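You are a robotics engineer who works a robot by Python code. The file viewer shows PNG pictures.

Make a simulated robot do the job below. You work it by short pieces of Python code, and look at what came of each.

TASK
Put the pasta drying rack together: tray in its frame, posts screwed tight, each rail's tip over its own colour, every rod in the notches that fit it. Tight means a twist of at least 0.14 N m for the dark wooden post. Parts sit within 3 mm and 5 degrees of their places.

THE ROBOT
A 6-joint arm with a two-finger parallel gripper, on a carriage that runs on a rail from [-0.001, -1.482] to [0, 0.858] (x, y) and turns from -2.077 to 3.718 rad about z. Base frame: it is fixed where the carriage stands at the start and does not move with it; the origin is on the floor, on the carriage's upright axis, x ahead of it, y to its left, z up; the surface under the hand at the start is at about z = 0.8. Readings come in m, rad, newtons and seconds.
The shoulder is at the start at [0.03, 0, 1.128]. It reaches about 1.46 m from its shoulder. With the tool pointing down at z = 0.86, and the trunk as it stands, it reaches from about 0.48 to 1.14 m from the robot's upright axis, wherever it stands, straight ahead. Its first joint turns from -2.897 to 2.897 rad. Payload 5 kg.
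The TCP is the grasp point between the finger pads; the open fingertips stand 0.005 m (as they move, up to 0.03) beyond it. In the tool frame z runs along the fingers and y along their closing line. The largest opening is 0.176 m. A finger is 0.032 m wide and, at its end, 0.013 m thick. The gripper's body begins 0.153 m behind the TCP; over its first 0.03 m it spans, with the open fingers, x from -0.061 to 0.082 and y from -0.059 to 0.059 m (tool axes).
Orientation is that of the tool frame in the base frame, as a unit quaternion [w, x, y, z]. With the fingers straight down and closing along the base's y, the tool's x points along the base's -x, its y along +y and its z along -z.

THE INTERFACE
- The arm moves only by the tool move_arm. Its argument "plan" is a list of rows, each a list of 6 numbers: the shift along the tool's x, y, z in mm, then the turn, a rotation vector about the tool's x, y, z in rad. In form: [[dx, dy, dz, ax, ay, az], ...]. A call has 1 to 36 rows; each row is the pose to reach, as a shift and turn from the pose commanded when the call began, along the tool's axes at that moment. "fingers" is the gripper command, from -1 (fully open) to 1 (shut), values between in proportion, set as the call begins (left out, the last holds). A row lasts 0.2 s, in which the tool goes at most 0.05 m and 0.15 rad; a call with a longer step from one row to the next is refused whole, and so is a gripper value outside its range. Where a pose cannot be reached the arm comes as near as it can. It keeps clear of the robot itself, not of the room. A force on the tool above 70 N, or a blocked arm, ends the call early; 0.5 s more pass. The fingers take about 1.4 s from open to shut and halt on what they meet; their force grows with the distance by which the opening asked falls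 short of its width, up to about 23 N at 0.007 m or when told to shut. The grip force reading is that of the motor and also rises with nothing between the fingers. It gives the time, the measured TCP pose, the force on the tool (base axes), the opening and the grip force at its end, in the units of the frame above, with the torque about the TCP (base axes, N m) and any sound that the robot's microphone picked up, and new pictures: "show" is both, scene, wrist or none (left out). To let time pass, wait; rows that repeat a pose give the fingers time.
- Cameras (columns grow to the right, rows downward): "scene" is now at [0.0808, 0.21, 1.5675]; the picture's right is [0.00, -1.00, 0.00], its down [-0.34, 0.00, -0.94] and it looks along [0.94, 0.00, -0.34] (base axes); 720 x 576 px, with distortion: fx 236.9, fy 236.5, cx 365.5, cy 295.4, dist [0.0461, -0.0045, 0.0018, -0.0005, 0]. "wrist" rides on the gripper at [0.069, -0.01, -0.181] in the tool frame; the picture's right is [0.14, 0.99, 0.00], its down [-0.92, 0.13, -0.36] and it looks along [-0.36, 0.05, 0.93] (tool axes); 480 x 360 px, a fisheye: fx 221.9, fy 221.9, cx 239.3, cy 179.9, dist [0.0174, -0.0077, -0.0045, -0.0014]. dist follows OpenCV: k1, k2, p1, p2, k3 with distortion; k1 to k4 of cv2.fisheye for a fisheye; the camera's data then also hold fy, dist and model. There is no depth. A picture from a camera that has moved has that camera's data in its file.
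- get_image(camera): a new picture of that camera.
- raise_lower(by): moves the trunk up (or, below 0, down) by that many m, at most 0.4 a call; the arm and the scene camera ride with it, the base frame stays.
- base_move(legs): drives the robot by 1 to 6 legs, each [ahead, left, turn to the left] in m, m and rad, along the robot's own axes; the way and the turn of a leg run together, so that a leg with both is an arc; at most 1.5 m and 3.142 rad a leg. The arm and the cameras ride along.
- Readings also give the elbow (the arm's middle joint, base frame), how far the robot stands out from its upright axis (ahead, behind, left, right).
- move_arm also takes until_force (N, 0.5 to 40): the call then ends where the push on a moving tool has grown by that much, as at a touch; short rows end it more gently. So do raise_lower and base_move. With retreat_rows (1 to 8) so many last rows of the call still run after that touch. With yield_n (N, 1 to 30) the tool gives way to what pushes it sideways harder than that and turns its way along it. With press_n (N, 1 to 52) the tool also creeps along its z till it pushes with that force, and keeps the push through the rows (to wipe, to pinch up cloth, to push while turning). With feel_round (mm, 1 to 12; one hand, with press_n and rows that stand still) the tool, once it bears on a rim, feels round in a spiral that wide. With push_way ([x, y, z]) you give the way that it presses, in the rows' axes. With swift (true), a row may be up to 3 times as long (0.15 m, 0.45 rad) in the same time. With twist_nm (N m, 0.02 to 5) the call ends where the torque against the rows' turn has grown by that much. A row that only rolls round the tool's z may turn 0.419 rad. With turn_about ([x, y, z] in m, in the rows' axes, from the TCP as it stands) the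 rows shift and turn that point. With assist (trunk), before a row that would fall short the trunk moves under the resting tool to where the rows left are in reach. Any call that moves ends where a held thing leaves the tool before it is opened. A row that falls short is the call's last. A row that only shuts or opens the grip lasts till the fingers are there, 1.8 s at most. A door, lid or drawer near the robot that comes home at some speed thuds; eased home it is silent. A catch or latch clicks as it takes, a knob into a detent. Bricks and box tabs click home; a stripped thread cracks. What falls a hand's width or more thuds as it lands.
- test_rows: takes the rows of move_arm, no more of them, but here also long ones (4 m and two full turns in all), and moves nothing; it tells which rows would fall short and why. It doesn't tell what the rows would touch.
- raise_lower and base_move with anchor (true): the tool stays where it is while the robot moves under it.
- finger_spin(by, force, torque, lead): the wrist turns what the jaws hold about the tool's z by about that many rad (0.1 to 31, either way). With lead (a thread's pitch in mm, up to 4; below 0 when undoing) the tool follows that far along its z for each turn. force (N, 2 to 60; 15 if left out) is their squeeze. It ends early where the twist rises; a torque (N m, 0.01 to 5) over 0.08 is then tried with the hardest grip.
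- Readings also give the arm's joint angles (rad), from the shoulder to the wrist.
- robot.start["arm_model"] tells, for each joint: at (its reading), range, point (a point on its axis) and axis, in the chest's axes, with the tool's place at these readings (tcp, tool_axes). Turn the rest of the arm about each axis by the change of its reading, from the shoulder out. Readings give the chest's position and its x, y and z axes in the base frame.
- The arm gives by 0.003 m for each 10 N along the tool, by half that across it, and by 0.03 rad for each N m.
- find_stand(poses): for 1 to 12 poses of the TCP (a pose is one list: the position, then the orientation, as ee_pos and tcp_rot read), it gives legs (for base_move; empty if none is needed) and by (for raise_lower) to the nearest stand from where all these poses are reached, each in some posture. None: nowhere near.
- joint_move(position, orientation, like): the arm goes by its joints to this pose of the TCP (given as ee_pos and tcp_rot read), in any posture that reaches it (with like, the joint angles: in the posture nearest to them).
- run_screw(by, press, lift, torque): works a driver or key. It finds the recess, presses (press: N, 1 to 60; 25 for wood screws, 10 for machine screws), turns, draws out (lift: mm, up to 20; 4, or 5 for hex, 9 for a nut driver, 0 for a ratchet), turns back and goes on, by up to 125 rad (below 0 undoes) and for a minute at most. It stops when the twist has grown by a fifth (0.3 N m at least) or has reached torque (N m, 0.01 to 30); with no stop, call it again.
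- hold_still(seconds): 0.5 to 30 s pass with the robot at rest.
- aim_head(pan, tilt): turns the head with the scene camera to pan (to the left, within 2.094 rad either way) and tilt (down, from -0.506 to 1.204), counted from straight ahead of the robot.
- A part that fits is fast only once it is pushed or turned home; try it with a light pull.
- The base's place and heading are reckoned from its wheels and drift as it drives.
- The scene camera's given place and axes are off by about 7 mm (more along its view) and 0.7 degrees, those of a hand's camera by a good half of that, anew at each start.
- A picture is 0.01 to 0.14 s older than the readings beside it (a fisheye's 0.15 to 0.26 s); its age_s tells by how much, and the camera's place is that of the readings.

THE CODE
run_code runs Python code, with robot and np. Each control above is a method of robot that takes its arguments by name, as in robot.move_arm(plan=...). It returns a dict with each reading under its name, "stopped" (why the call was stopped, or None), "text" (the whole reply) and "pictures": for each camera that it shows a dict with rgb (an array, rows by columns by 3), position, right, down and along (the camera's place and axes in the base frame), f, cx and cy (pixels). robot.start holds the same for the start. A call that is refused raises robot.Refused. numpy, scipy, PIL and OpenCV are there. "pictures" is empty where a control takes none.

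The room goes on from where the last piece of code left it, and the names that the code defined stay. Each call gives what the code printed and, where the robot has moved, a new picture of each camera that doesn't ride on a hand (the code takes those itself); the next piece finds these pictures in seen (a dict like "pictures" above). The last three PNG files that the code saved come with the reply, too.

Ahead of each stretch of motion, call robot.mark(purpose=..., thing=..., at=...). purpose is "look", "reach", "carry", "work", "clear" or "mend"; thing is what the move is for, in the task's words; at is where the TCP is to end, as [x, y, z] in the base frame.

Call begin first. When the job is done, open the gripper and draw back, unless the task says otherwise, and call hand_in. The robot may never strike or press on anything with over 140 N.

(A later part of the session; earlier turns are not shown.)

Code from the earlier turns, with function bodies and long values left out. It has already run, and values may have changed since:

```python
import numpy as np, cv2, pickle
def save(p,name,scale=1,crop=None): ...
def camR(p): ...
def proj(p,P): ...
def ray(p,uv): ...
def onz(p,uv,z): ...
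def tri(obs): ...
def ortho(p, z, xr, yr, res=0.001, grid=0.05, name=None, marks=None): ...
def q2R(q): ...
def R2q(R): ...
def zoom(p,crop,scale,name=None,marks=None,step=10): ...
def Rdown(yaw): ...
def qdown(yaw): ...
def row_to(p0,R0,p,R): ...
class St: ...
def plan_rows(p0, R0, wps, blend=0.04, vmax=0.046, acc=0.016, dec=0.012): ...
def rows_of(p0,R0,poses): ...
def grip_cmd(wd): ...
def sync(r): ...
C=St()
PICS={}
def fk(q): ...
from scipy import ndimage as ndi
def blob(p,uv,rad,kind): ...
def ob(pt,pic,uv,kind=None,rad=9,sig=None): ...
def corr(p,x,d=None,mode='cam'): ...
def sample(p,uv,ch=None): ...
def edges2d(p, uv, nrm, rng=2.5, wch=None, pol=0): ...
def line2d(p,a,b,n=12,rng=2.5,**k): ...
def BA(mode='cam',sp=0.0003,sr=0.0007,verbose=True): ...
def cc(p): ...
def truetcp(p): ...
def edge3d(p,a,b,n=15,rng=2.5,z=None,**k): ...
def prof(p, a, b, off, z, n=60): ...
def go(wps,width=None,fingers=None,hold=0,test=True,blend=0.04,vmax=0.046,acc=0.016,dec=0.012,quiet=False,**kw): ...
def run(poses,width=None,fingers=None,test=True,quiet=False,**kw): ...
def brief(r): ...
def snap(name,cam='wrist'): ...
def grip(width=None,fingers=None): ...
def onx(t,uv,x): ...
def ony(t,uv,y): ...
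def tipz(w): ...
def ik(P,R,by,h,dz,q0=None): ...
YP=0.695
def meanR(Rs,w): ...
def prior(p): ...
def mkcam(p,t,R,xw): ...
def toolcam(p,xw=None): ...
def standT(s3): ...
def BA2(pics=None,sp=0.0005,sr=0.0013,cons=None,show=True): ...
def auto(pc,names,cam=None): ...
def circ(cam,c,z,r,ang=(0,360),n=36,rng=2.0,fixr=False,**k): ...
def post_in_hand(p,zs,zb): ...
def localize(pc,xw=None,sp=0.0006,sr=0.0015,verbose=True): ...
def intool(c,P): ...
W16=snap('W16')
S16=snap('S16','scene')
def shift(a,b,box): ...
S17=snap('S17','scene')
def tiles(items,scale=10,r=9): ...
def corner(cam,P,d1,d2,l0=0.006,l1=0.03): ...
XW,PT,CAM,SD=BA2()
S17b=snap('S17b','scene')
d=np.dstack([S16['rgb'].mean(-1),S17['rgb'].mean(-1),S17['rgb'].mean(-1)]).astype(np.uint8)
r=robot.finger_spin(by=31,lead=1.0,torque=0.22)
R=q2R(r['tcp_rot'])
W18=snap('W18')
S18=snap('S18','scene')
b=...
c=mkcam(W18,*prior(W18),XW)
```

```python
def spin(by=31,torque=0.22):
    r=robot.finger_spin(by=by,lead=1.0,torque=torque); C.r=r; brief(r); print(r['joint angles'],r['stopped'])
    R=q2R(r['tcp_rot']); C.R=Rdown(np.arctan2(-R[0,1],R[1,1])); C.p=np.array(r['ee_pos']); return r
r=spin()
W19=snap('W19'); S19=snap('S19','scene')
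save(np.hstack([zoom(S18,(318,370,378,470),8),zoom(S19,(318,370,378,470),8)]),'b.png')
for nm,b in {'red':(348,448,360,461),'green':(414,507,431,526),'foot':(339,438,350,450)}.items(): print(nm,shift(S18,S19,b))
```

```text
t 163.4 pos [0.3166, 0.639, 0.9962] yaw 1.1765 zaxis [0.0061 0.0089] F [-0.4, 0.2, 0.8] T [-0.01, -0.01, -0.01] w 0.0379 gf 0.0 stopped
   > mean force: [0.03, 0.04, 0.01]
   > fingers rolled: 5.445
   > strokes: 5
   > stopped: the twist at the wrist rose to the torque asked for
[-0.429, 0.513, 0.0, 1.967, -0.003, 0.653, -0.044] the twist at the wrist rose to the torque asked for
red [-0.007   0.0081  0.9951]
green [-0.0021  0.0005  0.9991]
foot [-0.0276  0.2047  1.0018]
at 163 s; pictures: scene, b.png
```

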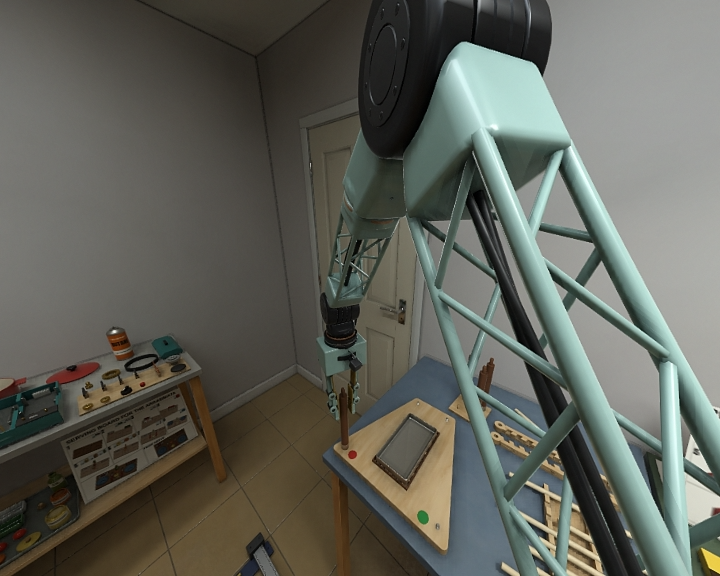

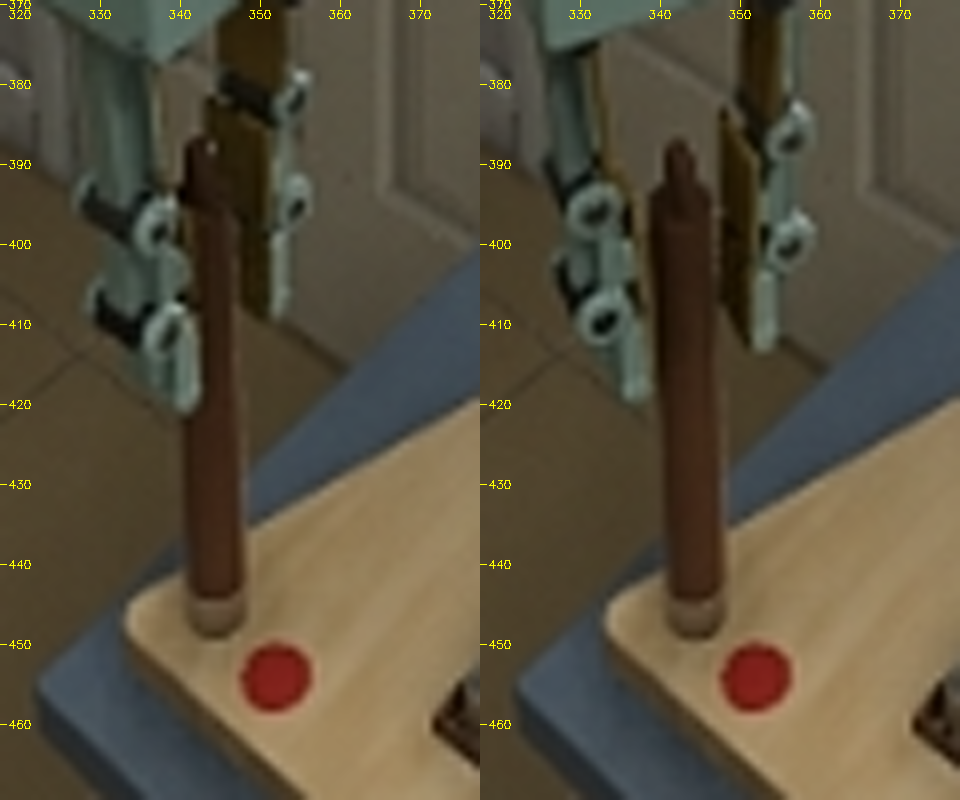

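```python
def resync(p):
    t,R=truetcp(p); C.R=meanR([R,p['tR']],[1,1]); C.p=(t+p['tcp'])/2; p['cp']=C.p.copy(); p['cR']=C.R.copy(); print('resync',C.p,C.R[:,2])
resync(W19)
robot.mark(purpose='reach',thing='post',at=[0.7237,0.3533,0.985])
p=C.p.copy(); y0=np.arctan2(-C.R[0,1],C.R[1,1])
r=go([(p+[0,0,0.135],y0),([0.68,0.385,1.125],YP),([0.7237,0.3533,1.09],YP)],width=0.046,blend=[0.03,0.05])
W20=snap('W20'); save(W20,'a.png',2)
auto('W20',['rh','gh']); c=localize('W20')
def find_post(c,guess,zs=1.0185):
    o=circ(c,guess,zs,0.012,n=48,rng=3); print('post',o); return o[0]
b=find_post(c,PT['B'])
```

```text
resync [0.3168 0.6392 0.9965] [ 0.0067  0.0084 -0.9999]
17 rows t 167.4 pos [0.7217, 0.3516, 1.0882] yaw 0.6916 zaxis [-0.0007  0.0019] F [0.0, 0.2, -0.6] T [0.02, -0.02, 0.0] w 0.0459 gf 0.0 
rh W20 [227.   90.5] [0.1  0.27]
gh W20 [206.  110.8] [0.2  0.43]
W20 T [0.7218 0.3517 1.0893] true-cmd [-1.9468 -1.607  -0.6994] [ 0.6212  0.4065 -2.2523] cost 0.5
post (array([0.7249, 0.3543]), np.float64(0.012244086610289969), 47, np.float64(0.16574915248157576))
at 167 s; pictures: scene, a.png
```

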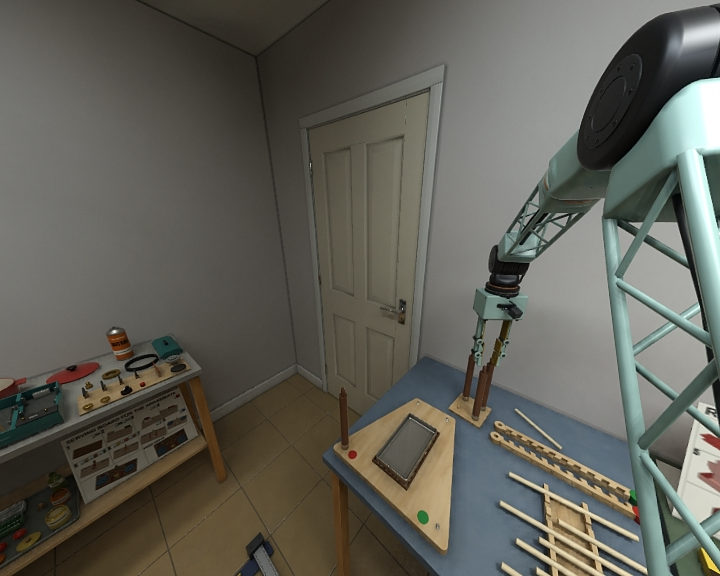

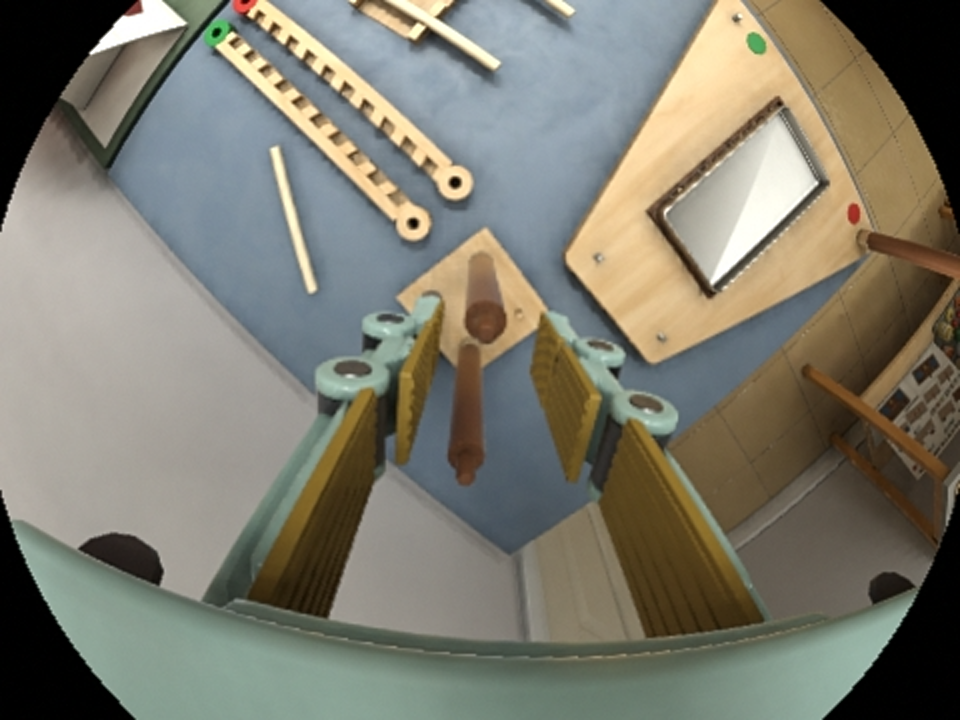

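```python
def take_post(c,b,tag):
    C.p=c['T'].copy()
    go([([b[0],b[1],1.06],YP),([b[0],b[1],0.984],YP)],blend=0.02)
    r=grip(fingers=1); assert 0.022<r['gripper_width']<0.027
    p=snap(tag); return post_in_hand(p,-0.0345,0.1765)
take_post(c,b,'W21')
robot.mark(purpose='carry',thing='post',at=[0.319,0.3205,1.004])
p=C.p.copy()
r=go([(p+[0,0,0.065],YP),([0.40,0.326,1.055],YP),([0.341,0.3215,1.028],YP)],blend=[0.025,0.04],acc=0.008)
W22=snap('W22'); save(W22,'a.png',2); zoom(W22,(205,100,305,180),10,'b.png'); post_in_hand(W22,-0.0345,0.1765); print(r['joint angles'])
```

```text
6 rows t 169.1 pos [0.7255, 0.3554, 0.9845] yaw 0.6916 zaxis [-0.0007  0.0019] F [-0.9, 0.3, 0.6] T [0.02, -0.04, 0.03] w 0.0459 gf 0.0 
t 169.8 pos [0.7257, 0.3549, 0.9845] yaw 0.6916 zaxis [-0.0007  0.0019] F [0.4, -0.3, -0.7] T [-0.03, 0.07, -0.01] w 0.025 gf 23.3 
   > mean force: [0.14, -0.16, 0.09]
shoulder (array([0.0008, 0.0007]), np.float64(0.012546319847923378), 42, np.float64(0.240957261161732)) 
pin (array([-0.0003,  0.0016]), np.float64(0.004834116508485839), 24, np.float64(0.24809912920543012)) 
bottom (array([ 0.0021, -0.0011]), 0.012, 24, np.float64(0.15760311586682318))
15 rows t 173.2 pos [0.3403, 0.322, 1.0278] yaw 0.6916 zaxis [0.0019 0.0007] F [-0.7, 0.6, -0.8] T [-0.02, -0.01, 0.04] w 0.025 gf 22.8 
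shoulder (array([0.0009, 0.0007]), np.float64(0.012432736395866584), 46, np.float64(0.17926801883054455)) 
pin (array([0.0003, 0.0009]), np.float64(0.0058133347136525805), 24, np.float64(0.06945653914456697)) 
bottom (array([ 0.0025, -0.0011]), 0.012, 24, np.float64(0.1812646536372229))
[-0.059, 0.208, 0.0, 2.442, 0.002, 0.49, 0.068]
at 173 s; pictures: scene, a.png, b.png
```

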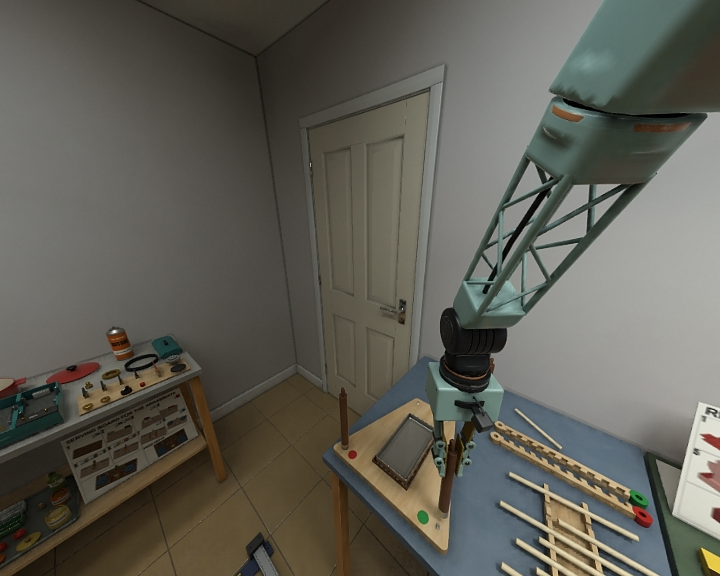

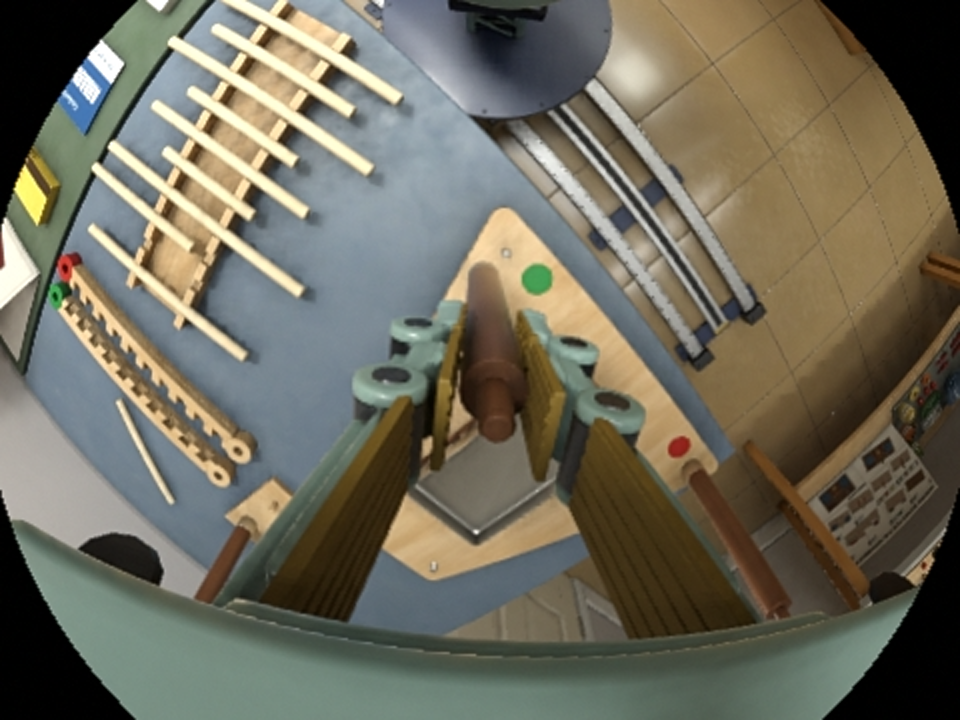

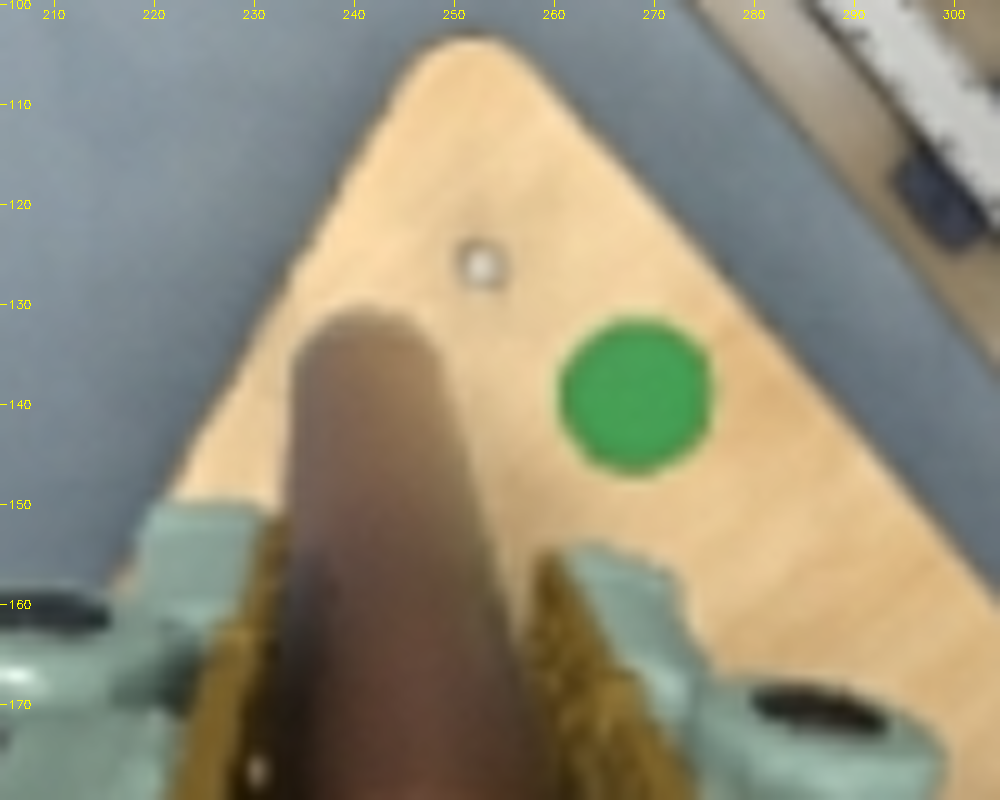

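```python
def foot(p,zb):
    t=toolcam(p); o=circ(t,[0.001,-0.001],zb,0.0125,ang=(-85,85),n=24,fixr=True,rng=2.5); return o[0]
ZS=0.8356; ZB=0.8233
def stud_from(p,uv):
    c=mkcam(p,*prior(p),XW); return c,onz(c,uv,ZS)
c,st=stud_from(W22,(252.9,126.4)); g0=onz(c,blob(W22,(268,139),11,'green'),ZB); r0=onz(c,blob(W22,(339.5,223),8,'red'),ZB)
f=foot(W22,0.1765); F=c['T']+c['TR']@np.r_[f,0.1765]; print('stud',st,'green',g0,'red',r0,'foot',f,F,'T',c['T'],c['TR'][:,2])
dg=st-g0
p=C.p+np.r_[(st-F)[:2],0]; p[2]=C.p[2]-(F[2]-ZS-0.004); print(p)
r=go([(p+[0,0,0.007],YP),(p,YP)],blend=0.005,acc=0.008,dec=0.006)
W23=snap('W23'); zoom(W23,(205,100,305,180),10,'b.png')
c=mkcam(W23,*prior(W23),XW); g=onz(c,blob(W23,proj(c,g0),11,'green'),ZB); f=foot(W23,0.1765); F=c['T']+c['TR']@np.r_[f,0.1765]
print('foot',f,F,'stud',g+dg,'off',(g+dg-F)*1000)
```

```text
stud [0.3157 0.3209 0.8356] green [0.3114 0.3572 0.8233] red [0.3089 0.6009 0.8233] foot [ 0.0019 -0.001 ] [0.3416 0.3203 0.8515] T [0.3421 0.3222 1.028 ] [ 0.0017  0.0005 -1.    ]
[0.3151 0.3221 1.0161]
5 rows t 174.6 pos [0.3173, 0.3238, 1.0163] yaw 0.6916 zaxis [-0.0007  0.0019] F [0.5, -0.2, -0.4] T [-0.01, 0.0, -0.01] w 0.025 gf 21.9 
foot [ 0.0019 -0.0009] [0.3165 0.3221 0.8403] stud [0.3164 0.3228 0.8356] off [-0.0505  0.6165 -4.7421]
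at 175 s; pictures: scene, b.png
```

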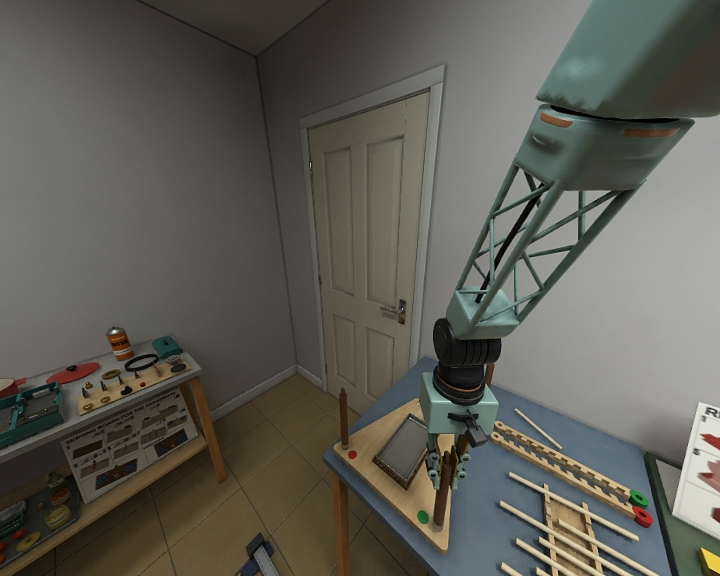

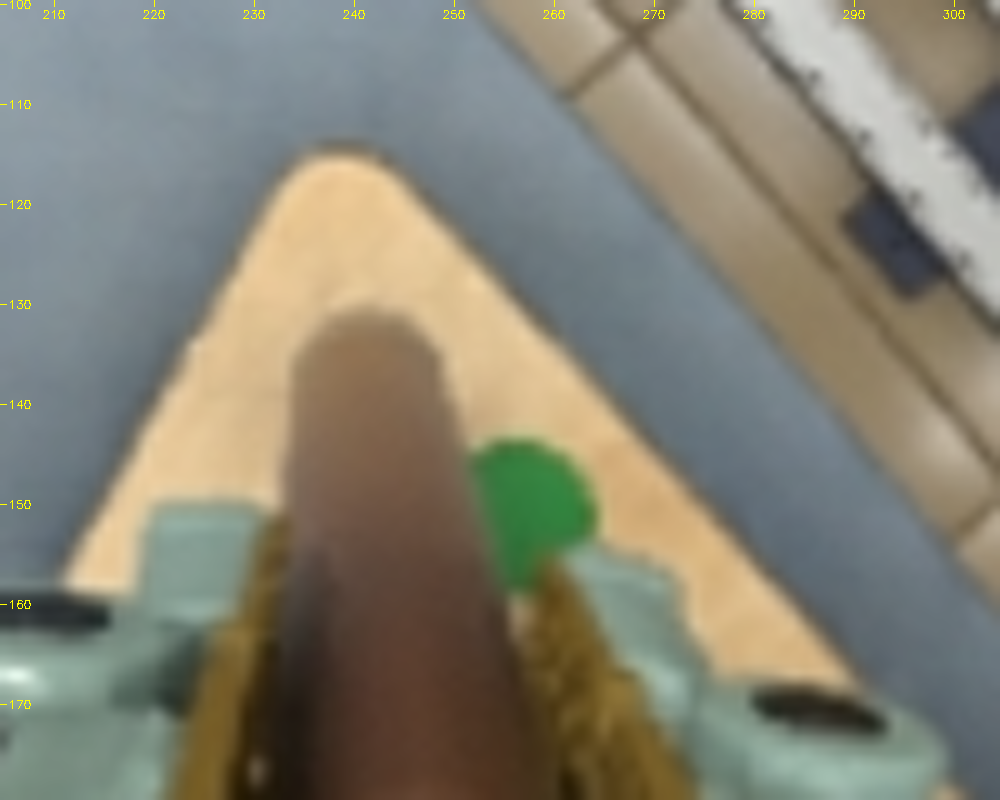

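```python
def edge_off(c,a,b,z=ZB):
    a=np.r_[a,z]; b=np.r_[b,z]; d=(b-a)/np.linalg.norm(b-a); n=np.array([-d[1],d[0],0])
    e=edge3d(c,a,b,25,rng=3.5,wch=[1,0,-1],pol=0) if False else None
    P=a+(b-a)*np.linspace(0,1,25)[:,None]; off=np.arange(-0.007,0.00701,0.0001)
    col=sample(c,proj(c,P[:,None,:]+off[None,:,None]*n)).mean(0); g=col.mean(-1); lo,hi=g[:8].mean(),g[-8:].mean()
    gr=np.abs(np.gradient(ndi.gaussian_filter1d(g,3))); i=gr.argmax(); w_=np.clip(gr-0.5*gr.max(),0,None)*(np.abs(off-off[i])<0.003)
    return n[:2],(w_*off).sum()/w_.sum()
def board_shift(cA,cB,edges):
    N=[];D=[]
    for a,b in edges:
        n,oa=edge_off(cA,a,b); n,ob_=edge_off(cB,a,b); N.append(n); D.append(ob_-oa); print('  edge',np.round([oa*1000,ob_*1000],2))
    return np.linalg.lstsq(np.array(N),np.array(D),rcond=None)[0]
cA=mkcam(W22,*prior(W22),XW); cB=mkcam(W23,*prior(W23),XW)
sh=board_shift(cA,cB,[([0.2865,0.31],[0.2865,0.36]),([0.305,0.2945],[0.335,0.304])])
print(sh*1000,'off',(st[:2]+sh-F[:2])*1000)
save(np.hstack([ortho(cA,ZB,(0.27,0.37),(0.28,0.39),res=0.0002,grid=0.01,marks=[st]),ortho(cB,ZB,(0.27,0.37),(0.28,0.39),res=0.0002,grid=0.01,marks=[F])]),'a.png')
```

```text
edge [-0.46 -4.39]
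  edge [-4.3  -4.44]
[3.924  1.1018] off [ 3.1448 -0.087 ]
at 175 s; pictures: a.png
```

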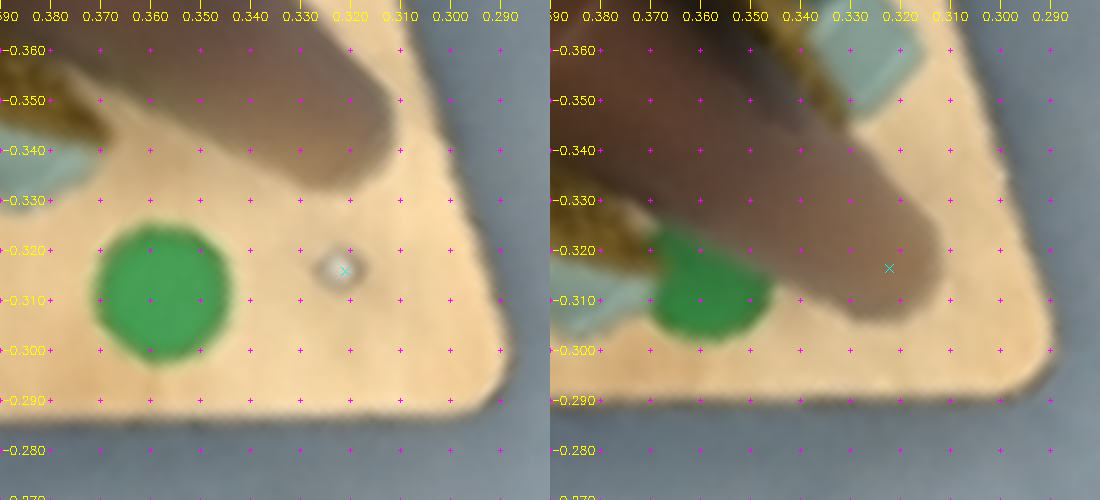

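```python
p=C.p+[0.0034,0,0]
r=run([(p+[0,0,-0.0005],C.R),(p+[0,0,-0.001],C.R)]+[(p+[0,0,-0.001-0.002*k],C.R) for k in range(1,9)],until_force=3)
W24=snap('W24'); cB=mkcam(W24,*prior(W24),XW)
EDG=[([0.2885,0.31],[0.2885,0.36]),([0.305,0.2905],[0.335,0.300])]
sh=board_shift(cA,cB,EDG); f=foot(W24,0.1765); F=cB['T']+cB['TR']@np.r_[f,0.1765]
print(sh*1000,'foot',f,F,'off',(st[:2]+sh-F[:2])*1000)
```

```text
10 rows t 176.8 pos [0.3192, 0.3246, 1.0043] yaw 0.6916 zaxis [-0.0007  0.0019] F [0.9, -0.6, -2.6] T [-0.03, -0.01, 0.01] w 0.025 gf 23.0 stopped
   > stopped in row 9: the force on the tool changed by as much as was asked; the commanded pose now lies on the row's line, as far along as the tool got
  edge [ 1.54 -1.02]
  edge [-0.51  1.08]
[2.5552 2.4758] foot [ 0.0013 -0.0005] [0.3187 0.3237 0.828 ] off [-0.446  -0.2466]
at 177 s; pictures: scene
```

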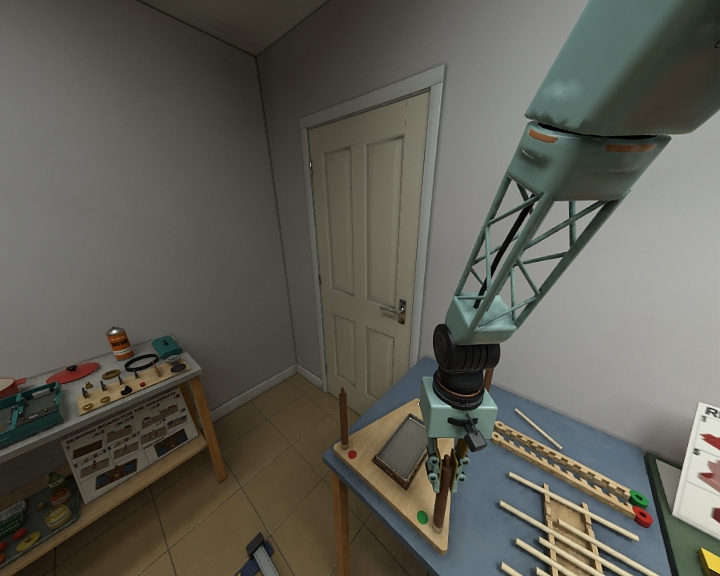

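```python
robot.mark(purpose='work',thing='post',at=[0.319,0.324,1.0])
Sa=snap('S24','scene')
for i in range(2):
    r=spin()
    if r['stopped']: break
Sb=snap('S25','scene'); W25=snap('W25')
save(np.hstack([zoom(Sa,(405,440,475,560),7),zoom(Sb,(405,440,475,560),7)]),'b.png')
for nm,b in {'red':(348,448,360,461),'green':(414,507,429,526),'foot':(432,519,446,533)}.items(): print(nm,shift(Sa,Sb,b))
```

```text
t 243.4 pos [0.318, 0.3237, 0.9998] yaw -1.9378 zaxis [ 0.0035 -0.0122] F [0.1, 0.2, 0.8] T [0.0, 0.04, 0.0] w 0.038 gf 0.1 
   > mean force: [0.06, 0.18, -0.18]
   > fingers rolled: 21.468
   > strokes: 8
[-0.106, 0.243, 0.0, 2.496, -0.024, 0.41, 2.768] None
t 276.3 pos [0.3169, 0.3233, 0.9985] yaw -0.4706 zaxis [ 0.0001 -0.0082] F [0.5, 0.8, 0.2] T [0.0, 0.0, 0.03] w 0.038 gf 0.0 stopped
   > mean force: [-0.1, 0.16, -0.21]
   > fingers rolled: 4.782
   > strokes: 4
   > stopped: the twist at the wrist rose to the torque asked for
[-0.106, 0.244, 0.0, 2.498, -0.016, 0.407, 1.29] the twist at the wrist rose to the torque asked for
red [-0.0281  0.0073  0.995 ]
green [-0.1006  0.0334  1.0236]
foot [-0.229   1.2078  0.9952]
at 276 s; pictures: scene, b.png
```

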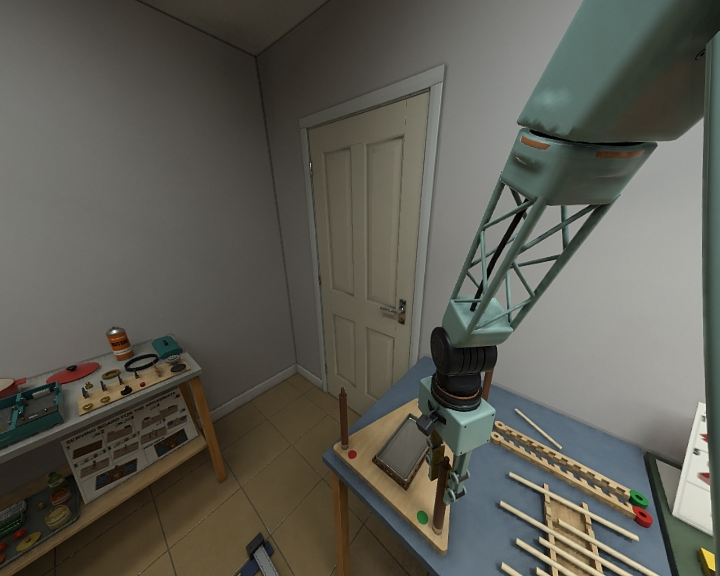

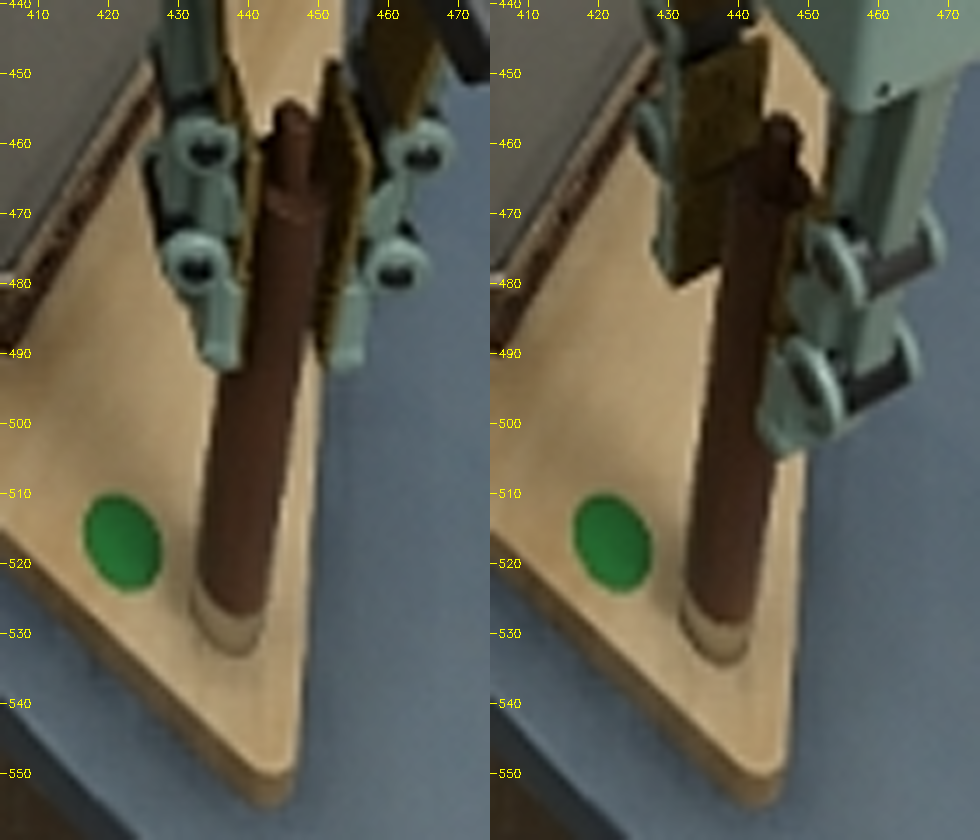

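```python
def to_post(tag_prev,P,tag):
    resync(PICS[tag_prev])
    robot.mark(purpose='reach',thing='post',at=[P[0],P[1],0.984])
    p=C.p.copy(); y0=np.arctan2(-C.R[0,1],C.R[1,1]); P=np.array([P[0],P[1],1.09]); d=(p-P); d[2]=0; d/=np.linalg.norm(d)
    go([(np.r_[p[:2],1.135],y0),(P+d*0.05+[0,0,0.03],YP),(P,YP)],width=0.046,blend=[0.03,0.04],hold=1)
    Wp=snap(tag); save(Wp,'a.png',2)
    auto(tag,['rh','gh']); c=localize(tag); return c,find_post(c,P)
c,b=to_post('W25',PT['C'],'W26')
```

```text
resync [0.317  0.3229 0.9989] [ 0.0001 -0.0093 -1.    ]
18 rows t 280.3 pos [0.796, 0.4123, 1.0909] yaw 0.6934 zaxis [-0.0005 -0.0044] F [-0.7, 0.3, 0.6] T [0.02, 0.02, -0.01] w 0.0463 gf 0.0 
rh W26 [234.6  44.7] [-0.07  0.48]
gh W26 [212.9  64.3] [-0.03  0.55]
W26 T [0.7959 0.4117 1.0915] true-cmd [-0.0419 -1.0865  1.5007] [-3.0011  0.9816 -1.4986] cost 0.7
post (array([0.7972, 0.4135]), np.float64(0.012471006371798227), 48, np.float64(0.16426880394151097))
at 280 s; pictures: scene, a.png
```

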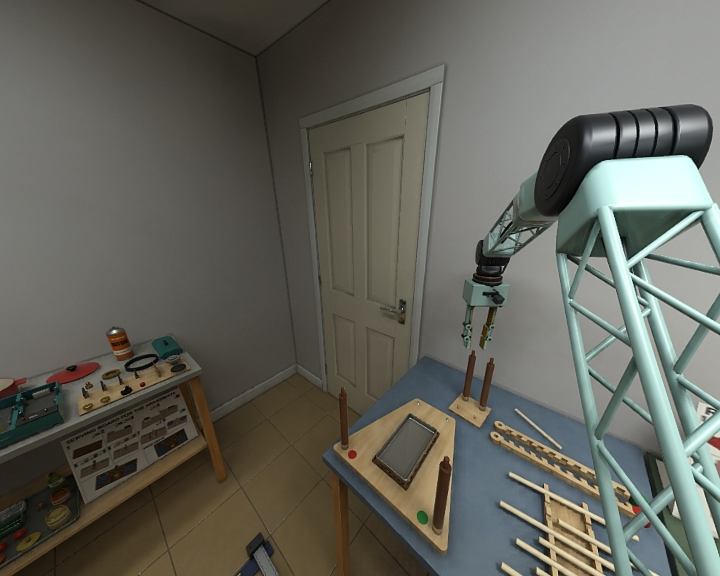

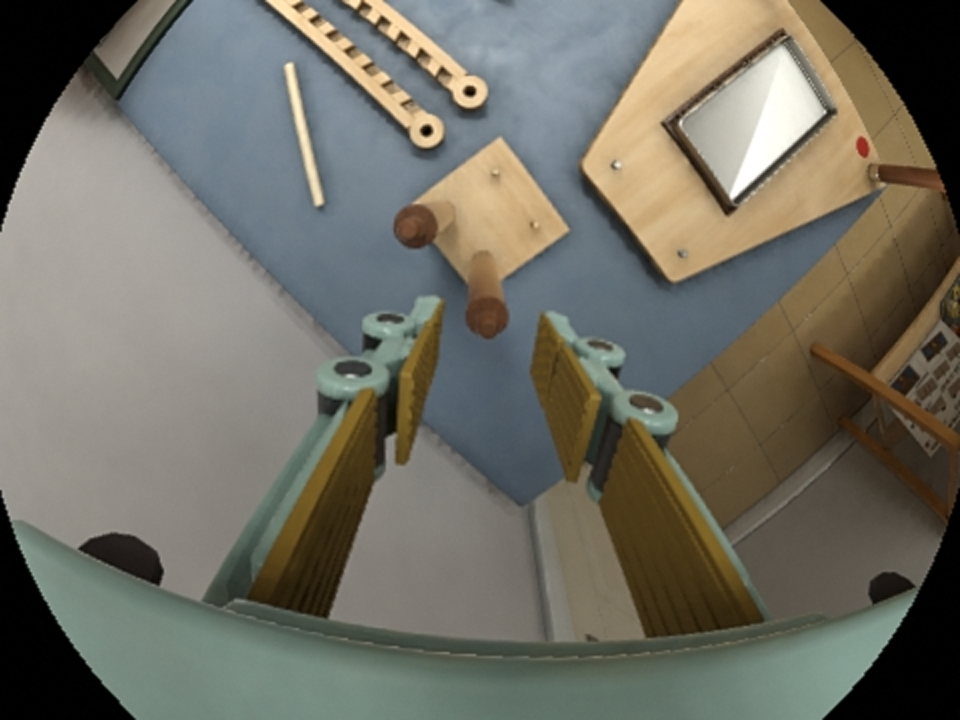

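```python
C.R=c['TR'].copy()
take_post(c,b,'W27')
robot.mark(purpose='carry',thing='post',at=[0.630,0.539,1.004])
p=C.p.copy()
r=go([(p+[0,0,0.06],YP),([0.68,0.50,1.045],YP),([0.649,0.525,1.026],YP)],blend=[0.025,0.03],acc=0.008,hold=1)
W28=snap('W28'); save(W28,'a.png',2); zoom(W28,(205,100,305,180),10,'b.png'); print(foot(W28,0.1765))
```

```text
6 rows t 282.0 pos [0.7983, 0.4161, 0.9816] yaw 0.6934 zaxis [-0.0005 -0.0044] F [0.4, 0.3, 0.5] T [-0.03, -0.04, 0.0] w 0.0463 gf 0.1 
t 282.7 pos [0.7983, 0.416, 0.9816] yaw 0.6934 zaxis [-0.0005 -0.0044] F [0.0, 0.3, -0.6] T [0.01, -0.01, 0.0] w 0.025 gf 23.0 
   > mean force: [-0.08, -0.03, -0.08]
shoulder (array([0.0003, 0.0012]), np.float64(0.012569732065722207), 42, np.float64(0.24340465030576414)) 
pin (array([0.0002, 0.0014]), np.float64(0.006095895021376235), 23, np.float64(0.12568758743059047)) 
bottom (array([ 0.0025, -0.0012]), 0.012, 24, np.float64(0.16582486106860117))
11 rows t 285.3 pos [0.6485, 0.5248, 1.0234] yaw 0.6934 zaxis [-0.0005 -0.0044] F [-0.2, 0.9, -0.6] T [0.02, -0.01, 0.02] w 0.025 gf 22.7 
[ 0.0013 -0.0013]
at 285 s; pictures: scene, a.png, b.png
```

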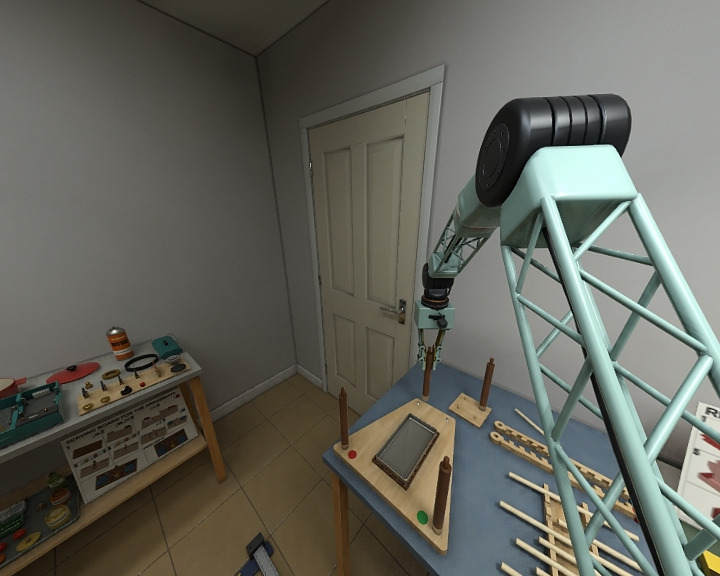

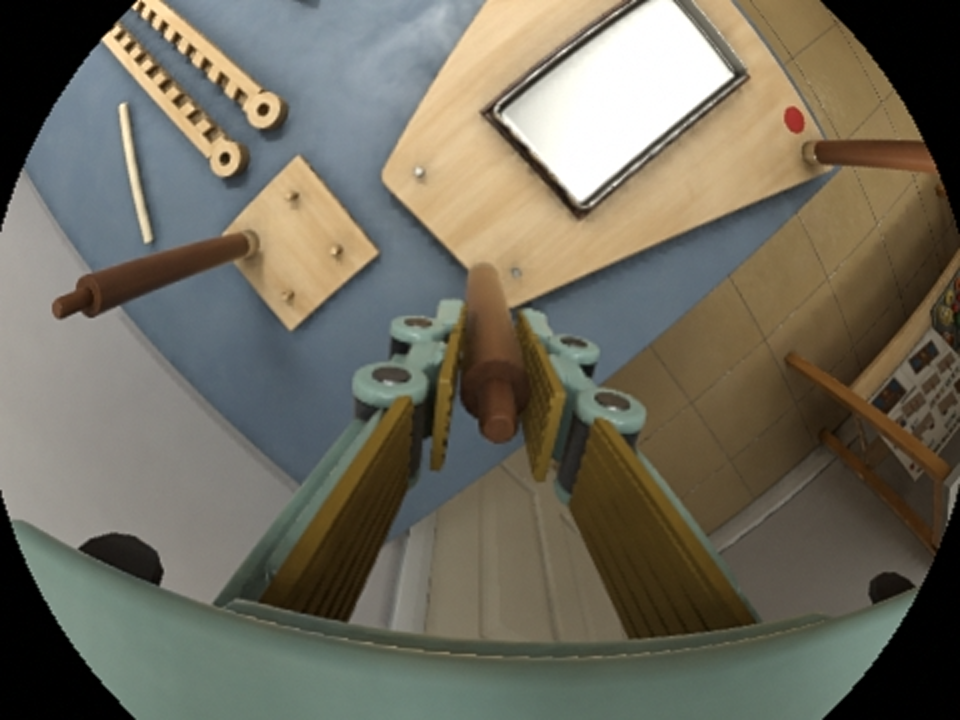

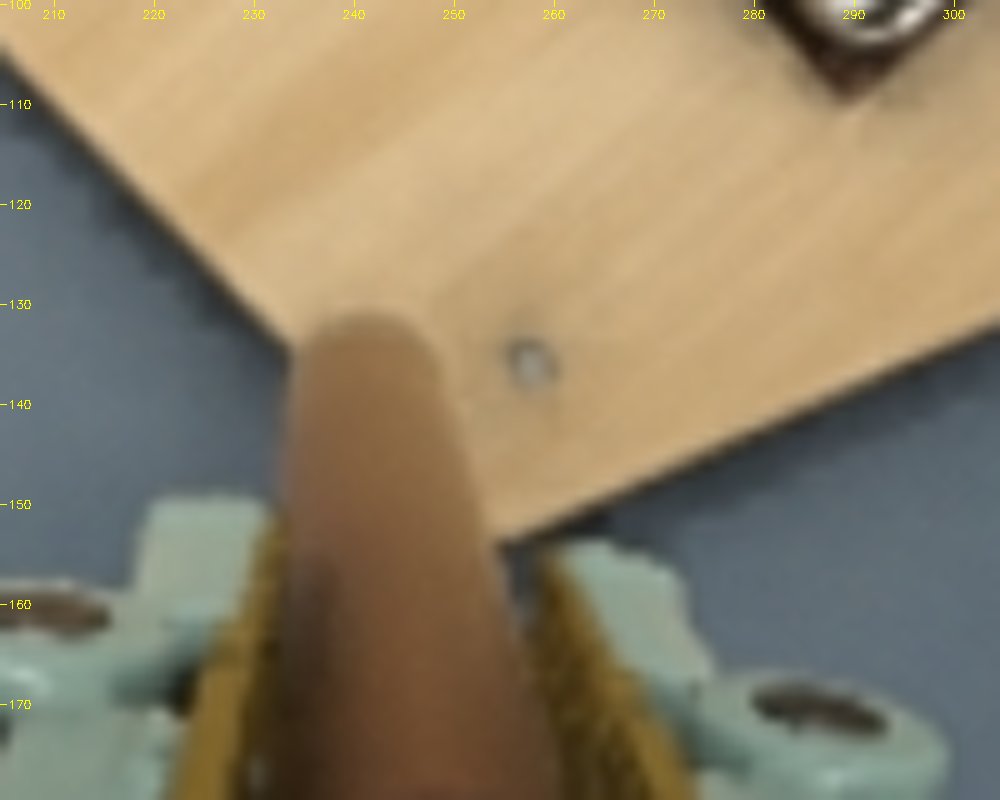

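```python
def over_stud(pA,uv,zb,edges,tag):
    cA,st=stud_from(pA,uv); f=foot(pA,zb); F=cA['T']+cA['TR']@np.r_[f,zb]; print('stud',st,'foot',f,F)
    p=C.p+np.r_[(st-F)[:2],0]; p[2]=C.p[2]-(F[2]-ZS-0.004)
    go([(p+[0,0,0.005],YP),(p,YP)],blend=0.005,acc=0.008,dec=0.006,hold=1)
    return cA,st,check_stud(cA,st,zb,edges,tag)
def check_stud(cA,st,zb,edges,tag):
    pB=snap(tag); cB=mkcam(pB,*prior(pB),XW); sh=board_shift(cA,cB,edges); f=foot(pB,zb); F=cB['T']+cB['TR']@np.r_[f,zb]
    off=st[:2]+sh-F[:2]; print('shift',sh*1000,'foot',f,F,'off',off*1000)
    save(np.hstack([ortho(k,ZB,(st[0]-0.06,st[0]+0.05),(st[1]-0.06,st[1]+0.06),res=0.0002,grid=0.01,marks=[m]) for k,m in ((cA,st),(cB,F))]),'a.png')
    return off
EDG=[([0.6575,0.47],[0.6575,0.52]),([0.58,0.5835],[0.62,0.571])]
cA,st,off=over_stud(W28,(258.0,136.2),0.1755,EDG,'W29')
```

```text
stud [0.6264 0.5407 0.8356] foot [ 0.0015 -0.0013] [0.6484 0.5227 0.8487]
6 rows t 286.6 pos [0.6263, 0.5444, 1.0143] yaw 0.6934 zaxis [-0.0032  0.0031] F [0.0, 0.9, -0.7] T [-0.02, 0.03, 0.03] w 0.025 gf 22.8 
  edge [1.56 1.39]
  edge [1.32 2.26]
shift [0.1741 0.9302] foot [ 0.0012 -0.0011] [0.6265 0.5429 0.8402] off [ 0.103 -1.289]
at 287 s; pictures: scene, a.png
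```

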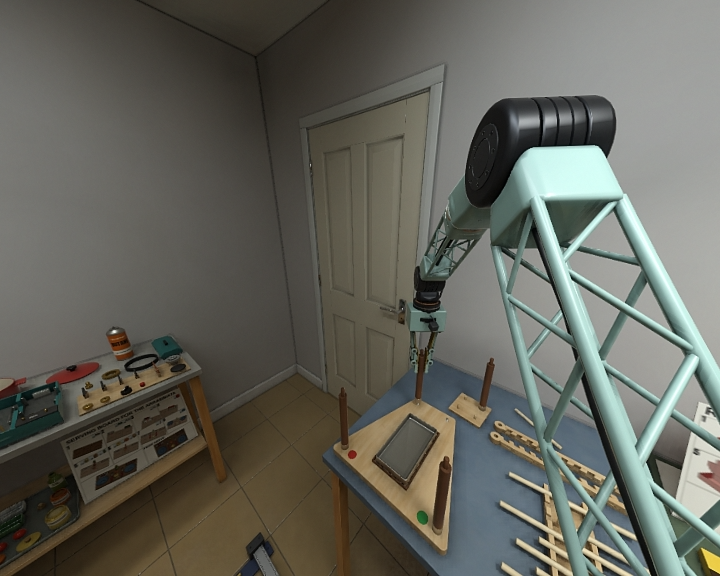

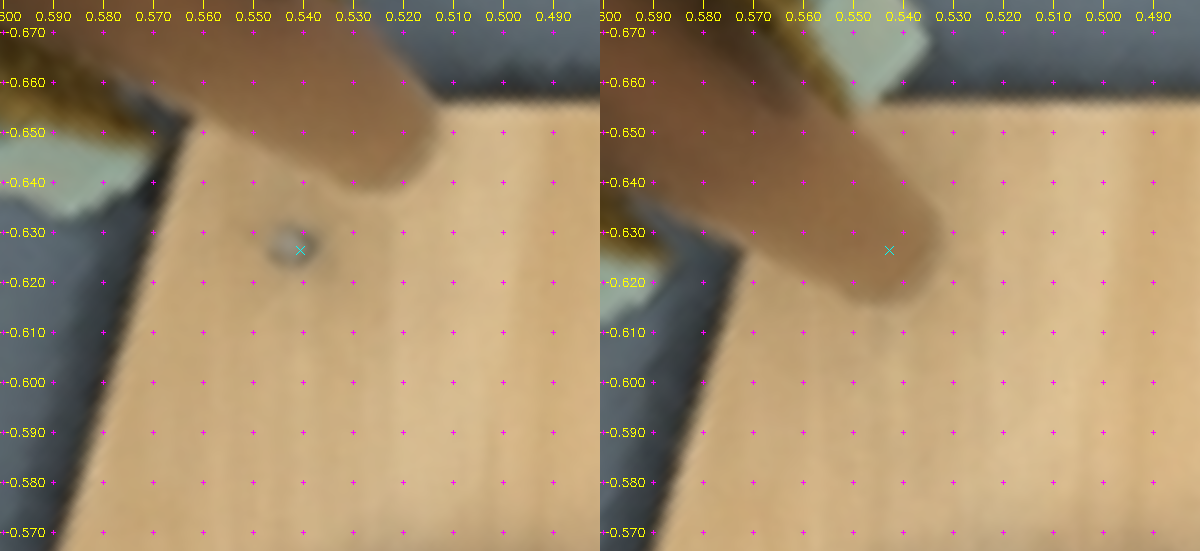

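```python
def lower_post(off,zb,tag):
    p=C.p+np.r_[off,0]
    run([(p+[0,0,-0.0005],C.R),(p+[0,0,-0.0015],C.R)]+[(p+[0,0,-0.0015-0.002*k],C.R) for k in range(1,9)],until_force=3)
    return check_stud(cA,st,zb,EDG,tag)
off=lower_post(off,0.1755,'W30')
```

```text
10 rows t 288.6 pos [0.6277, 0.5425, 1.0093] yaw 0.6934 zaxis [-0.0032  0.0031] F [-0.8, -0.6, -0.6] T [0.02, 0.01, -0.01] w 0.025 gf 22.9 stopped
   > stopped in row 7: the force on the tool changed by as much as was asked; the commanded pose now lies on the row's line, as far along as the tool got
  edge [1.56 0.41]
  edge [1.32 2.01]
shift [1.1565 0.3639] foot [ 0.0016 -0.0012] [0.6266 0.5416 0.8338] off [ 1.0012 -0.5638]
at 289 s; pictures: scene, a.png
```

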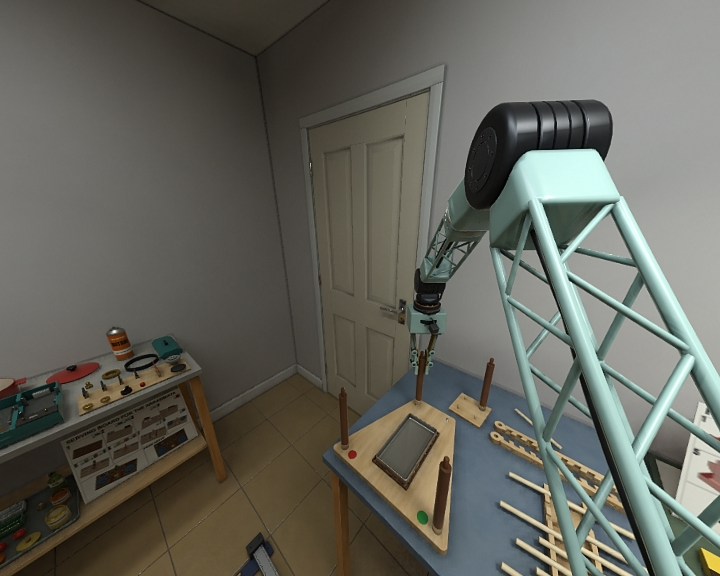

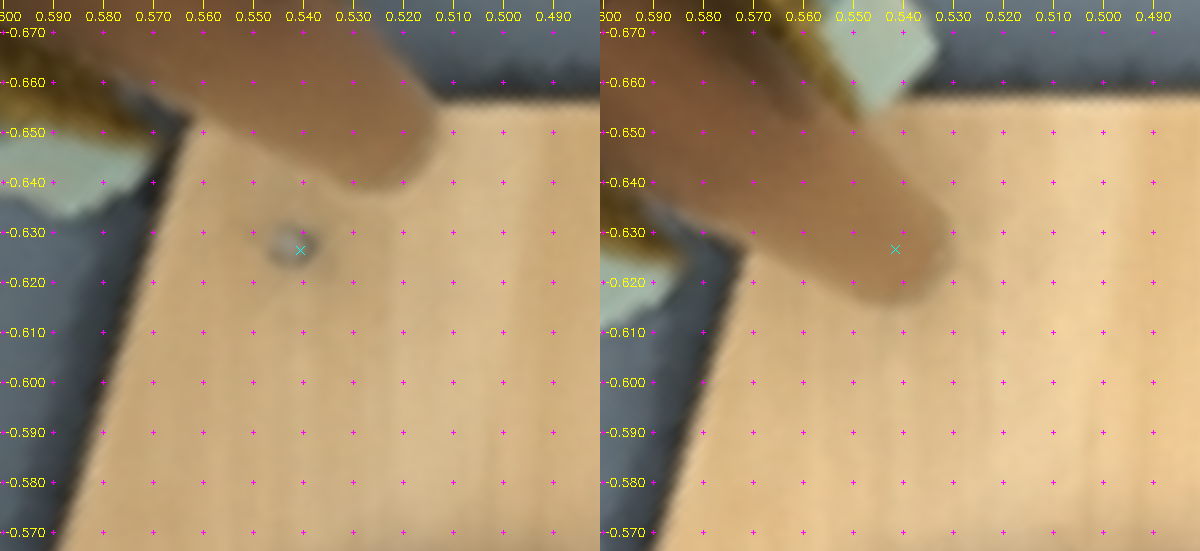

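```python
def first_turn(off,n=6):
    d=C.R.T@np.r_[off,0]*1000
    rows=[[d[0],d[1],0,0,0,a] for a in [0.0,0.15,0.45,0.8,1.15,1.45,1.65][:n+1]]
    r=robot.move_arm(plan=rows,press_n=3,twist_nm=0.25); C.r=r; brief(r)
    R=q2R(r['tcp_rot']); C.R=Rdown(np.arctan2(-R[0,1],R[1,1])); C.p=np.array(r['ee_pos'])
robot.mark(purpose='work',thing='post',at=[0.628,0.541,0.998])
Sa=snap('S30','scene')
first_turn(off*1.2)
Sb=snap('S31','scene')
for nm,b in {'red':(348,448,360,461),'green':(414,507,429,526),'sFR':(442,414,452,425),'foot':(413,396,424,408)}.items(): print(nm,shift(Sa,Sb,b))
save(np.hstack([zoom(Sa,(395,335,460,430),8),zoom(Sb,(395,335,460,430),8)]),'b.png')
```

```text
t 290.8 pos [0.629, 0.5408, 1.0033] yaw -0.9541 zaxis [ 0.0036 -0.0018] F [-1.0, -0.1, -1.4] T [-0.05, 0.03, 0.0] w 0.025 gf 22.9 
red [ 0.0156 -0.0453  1.0016]
green [-0.0062 -0.0066  0.9953]
sFR [-0.0131 -0.0089  0.9994]
foot [0.4108 0.311  0.994 ]
at 291 s; pictures: scene, b.png
```

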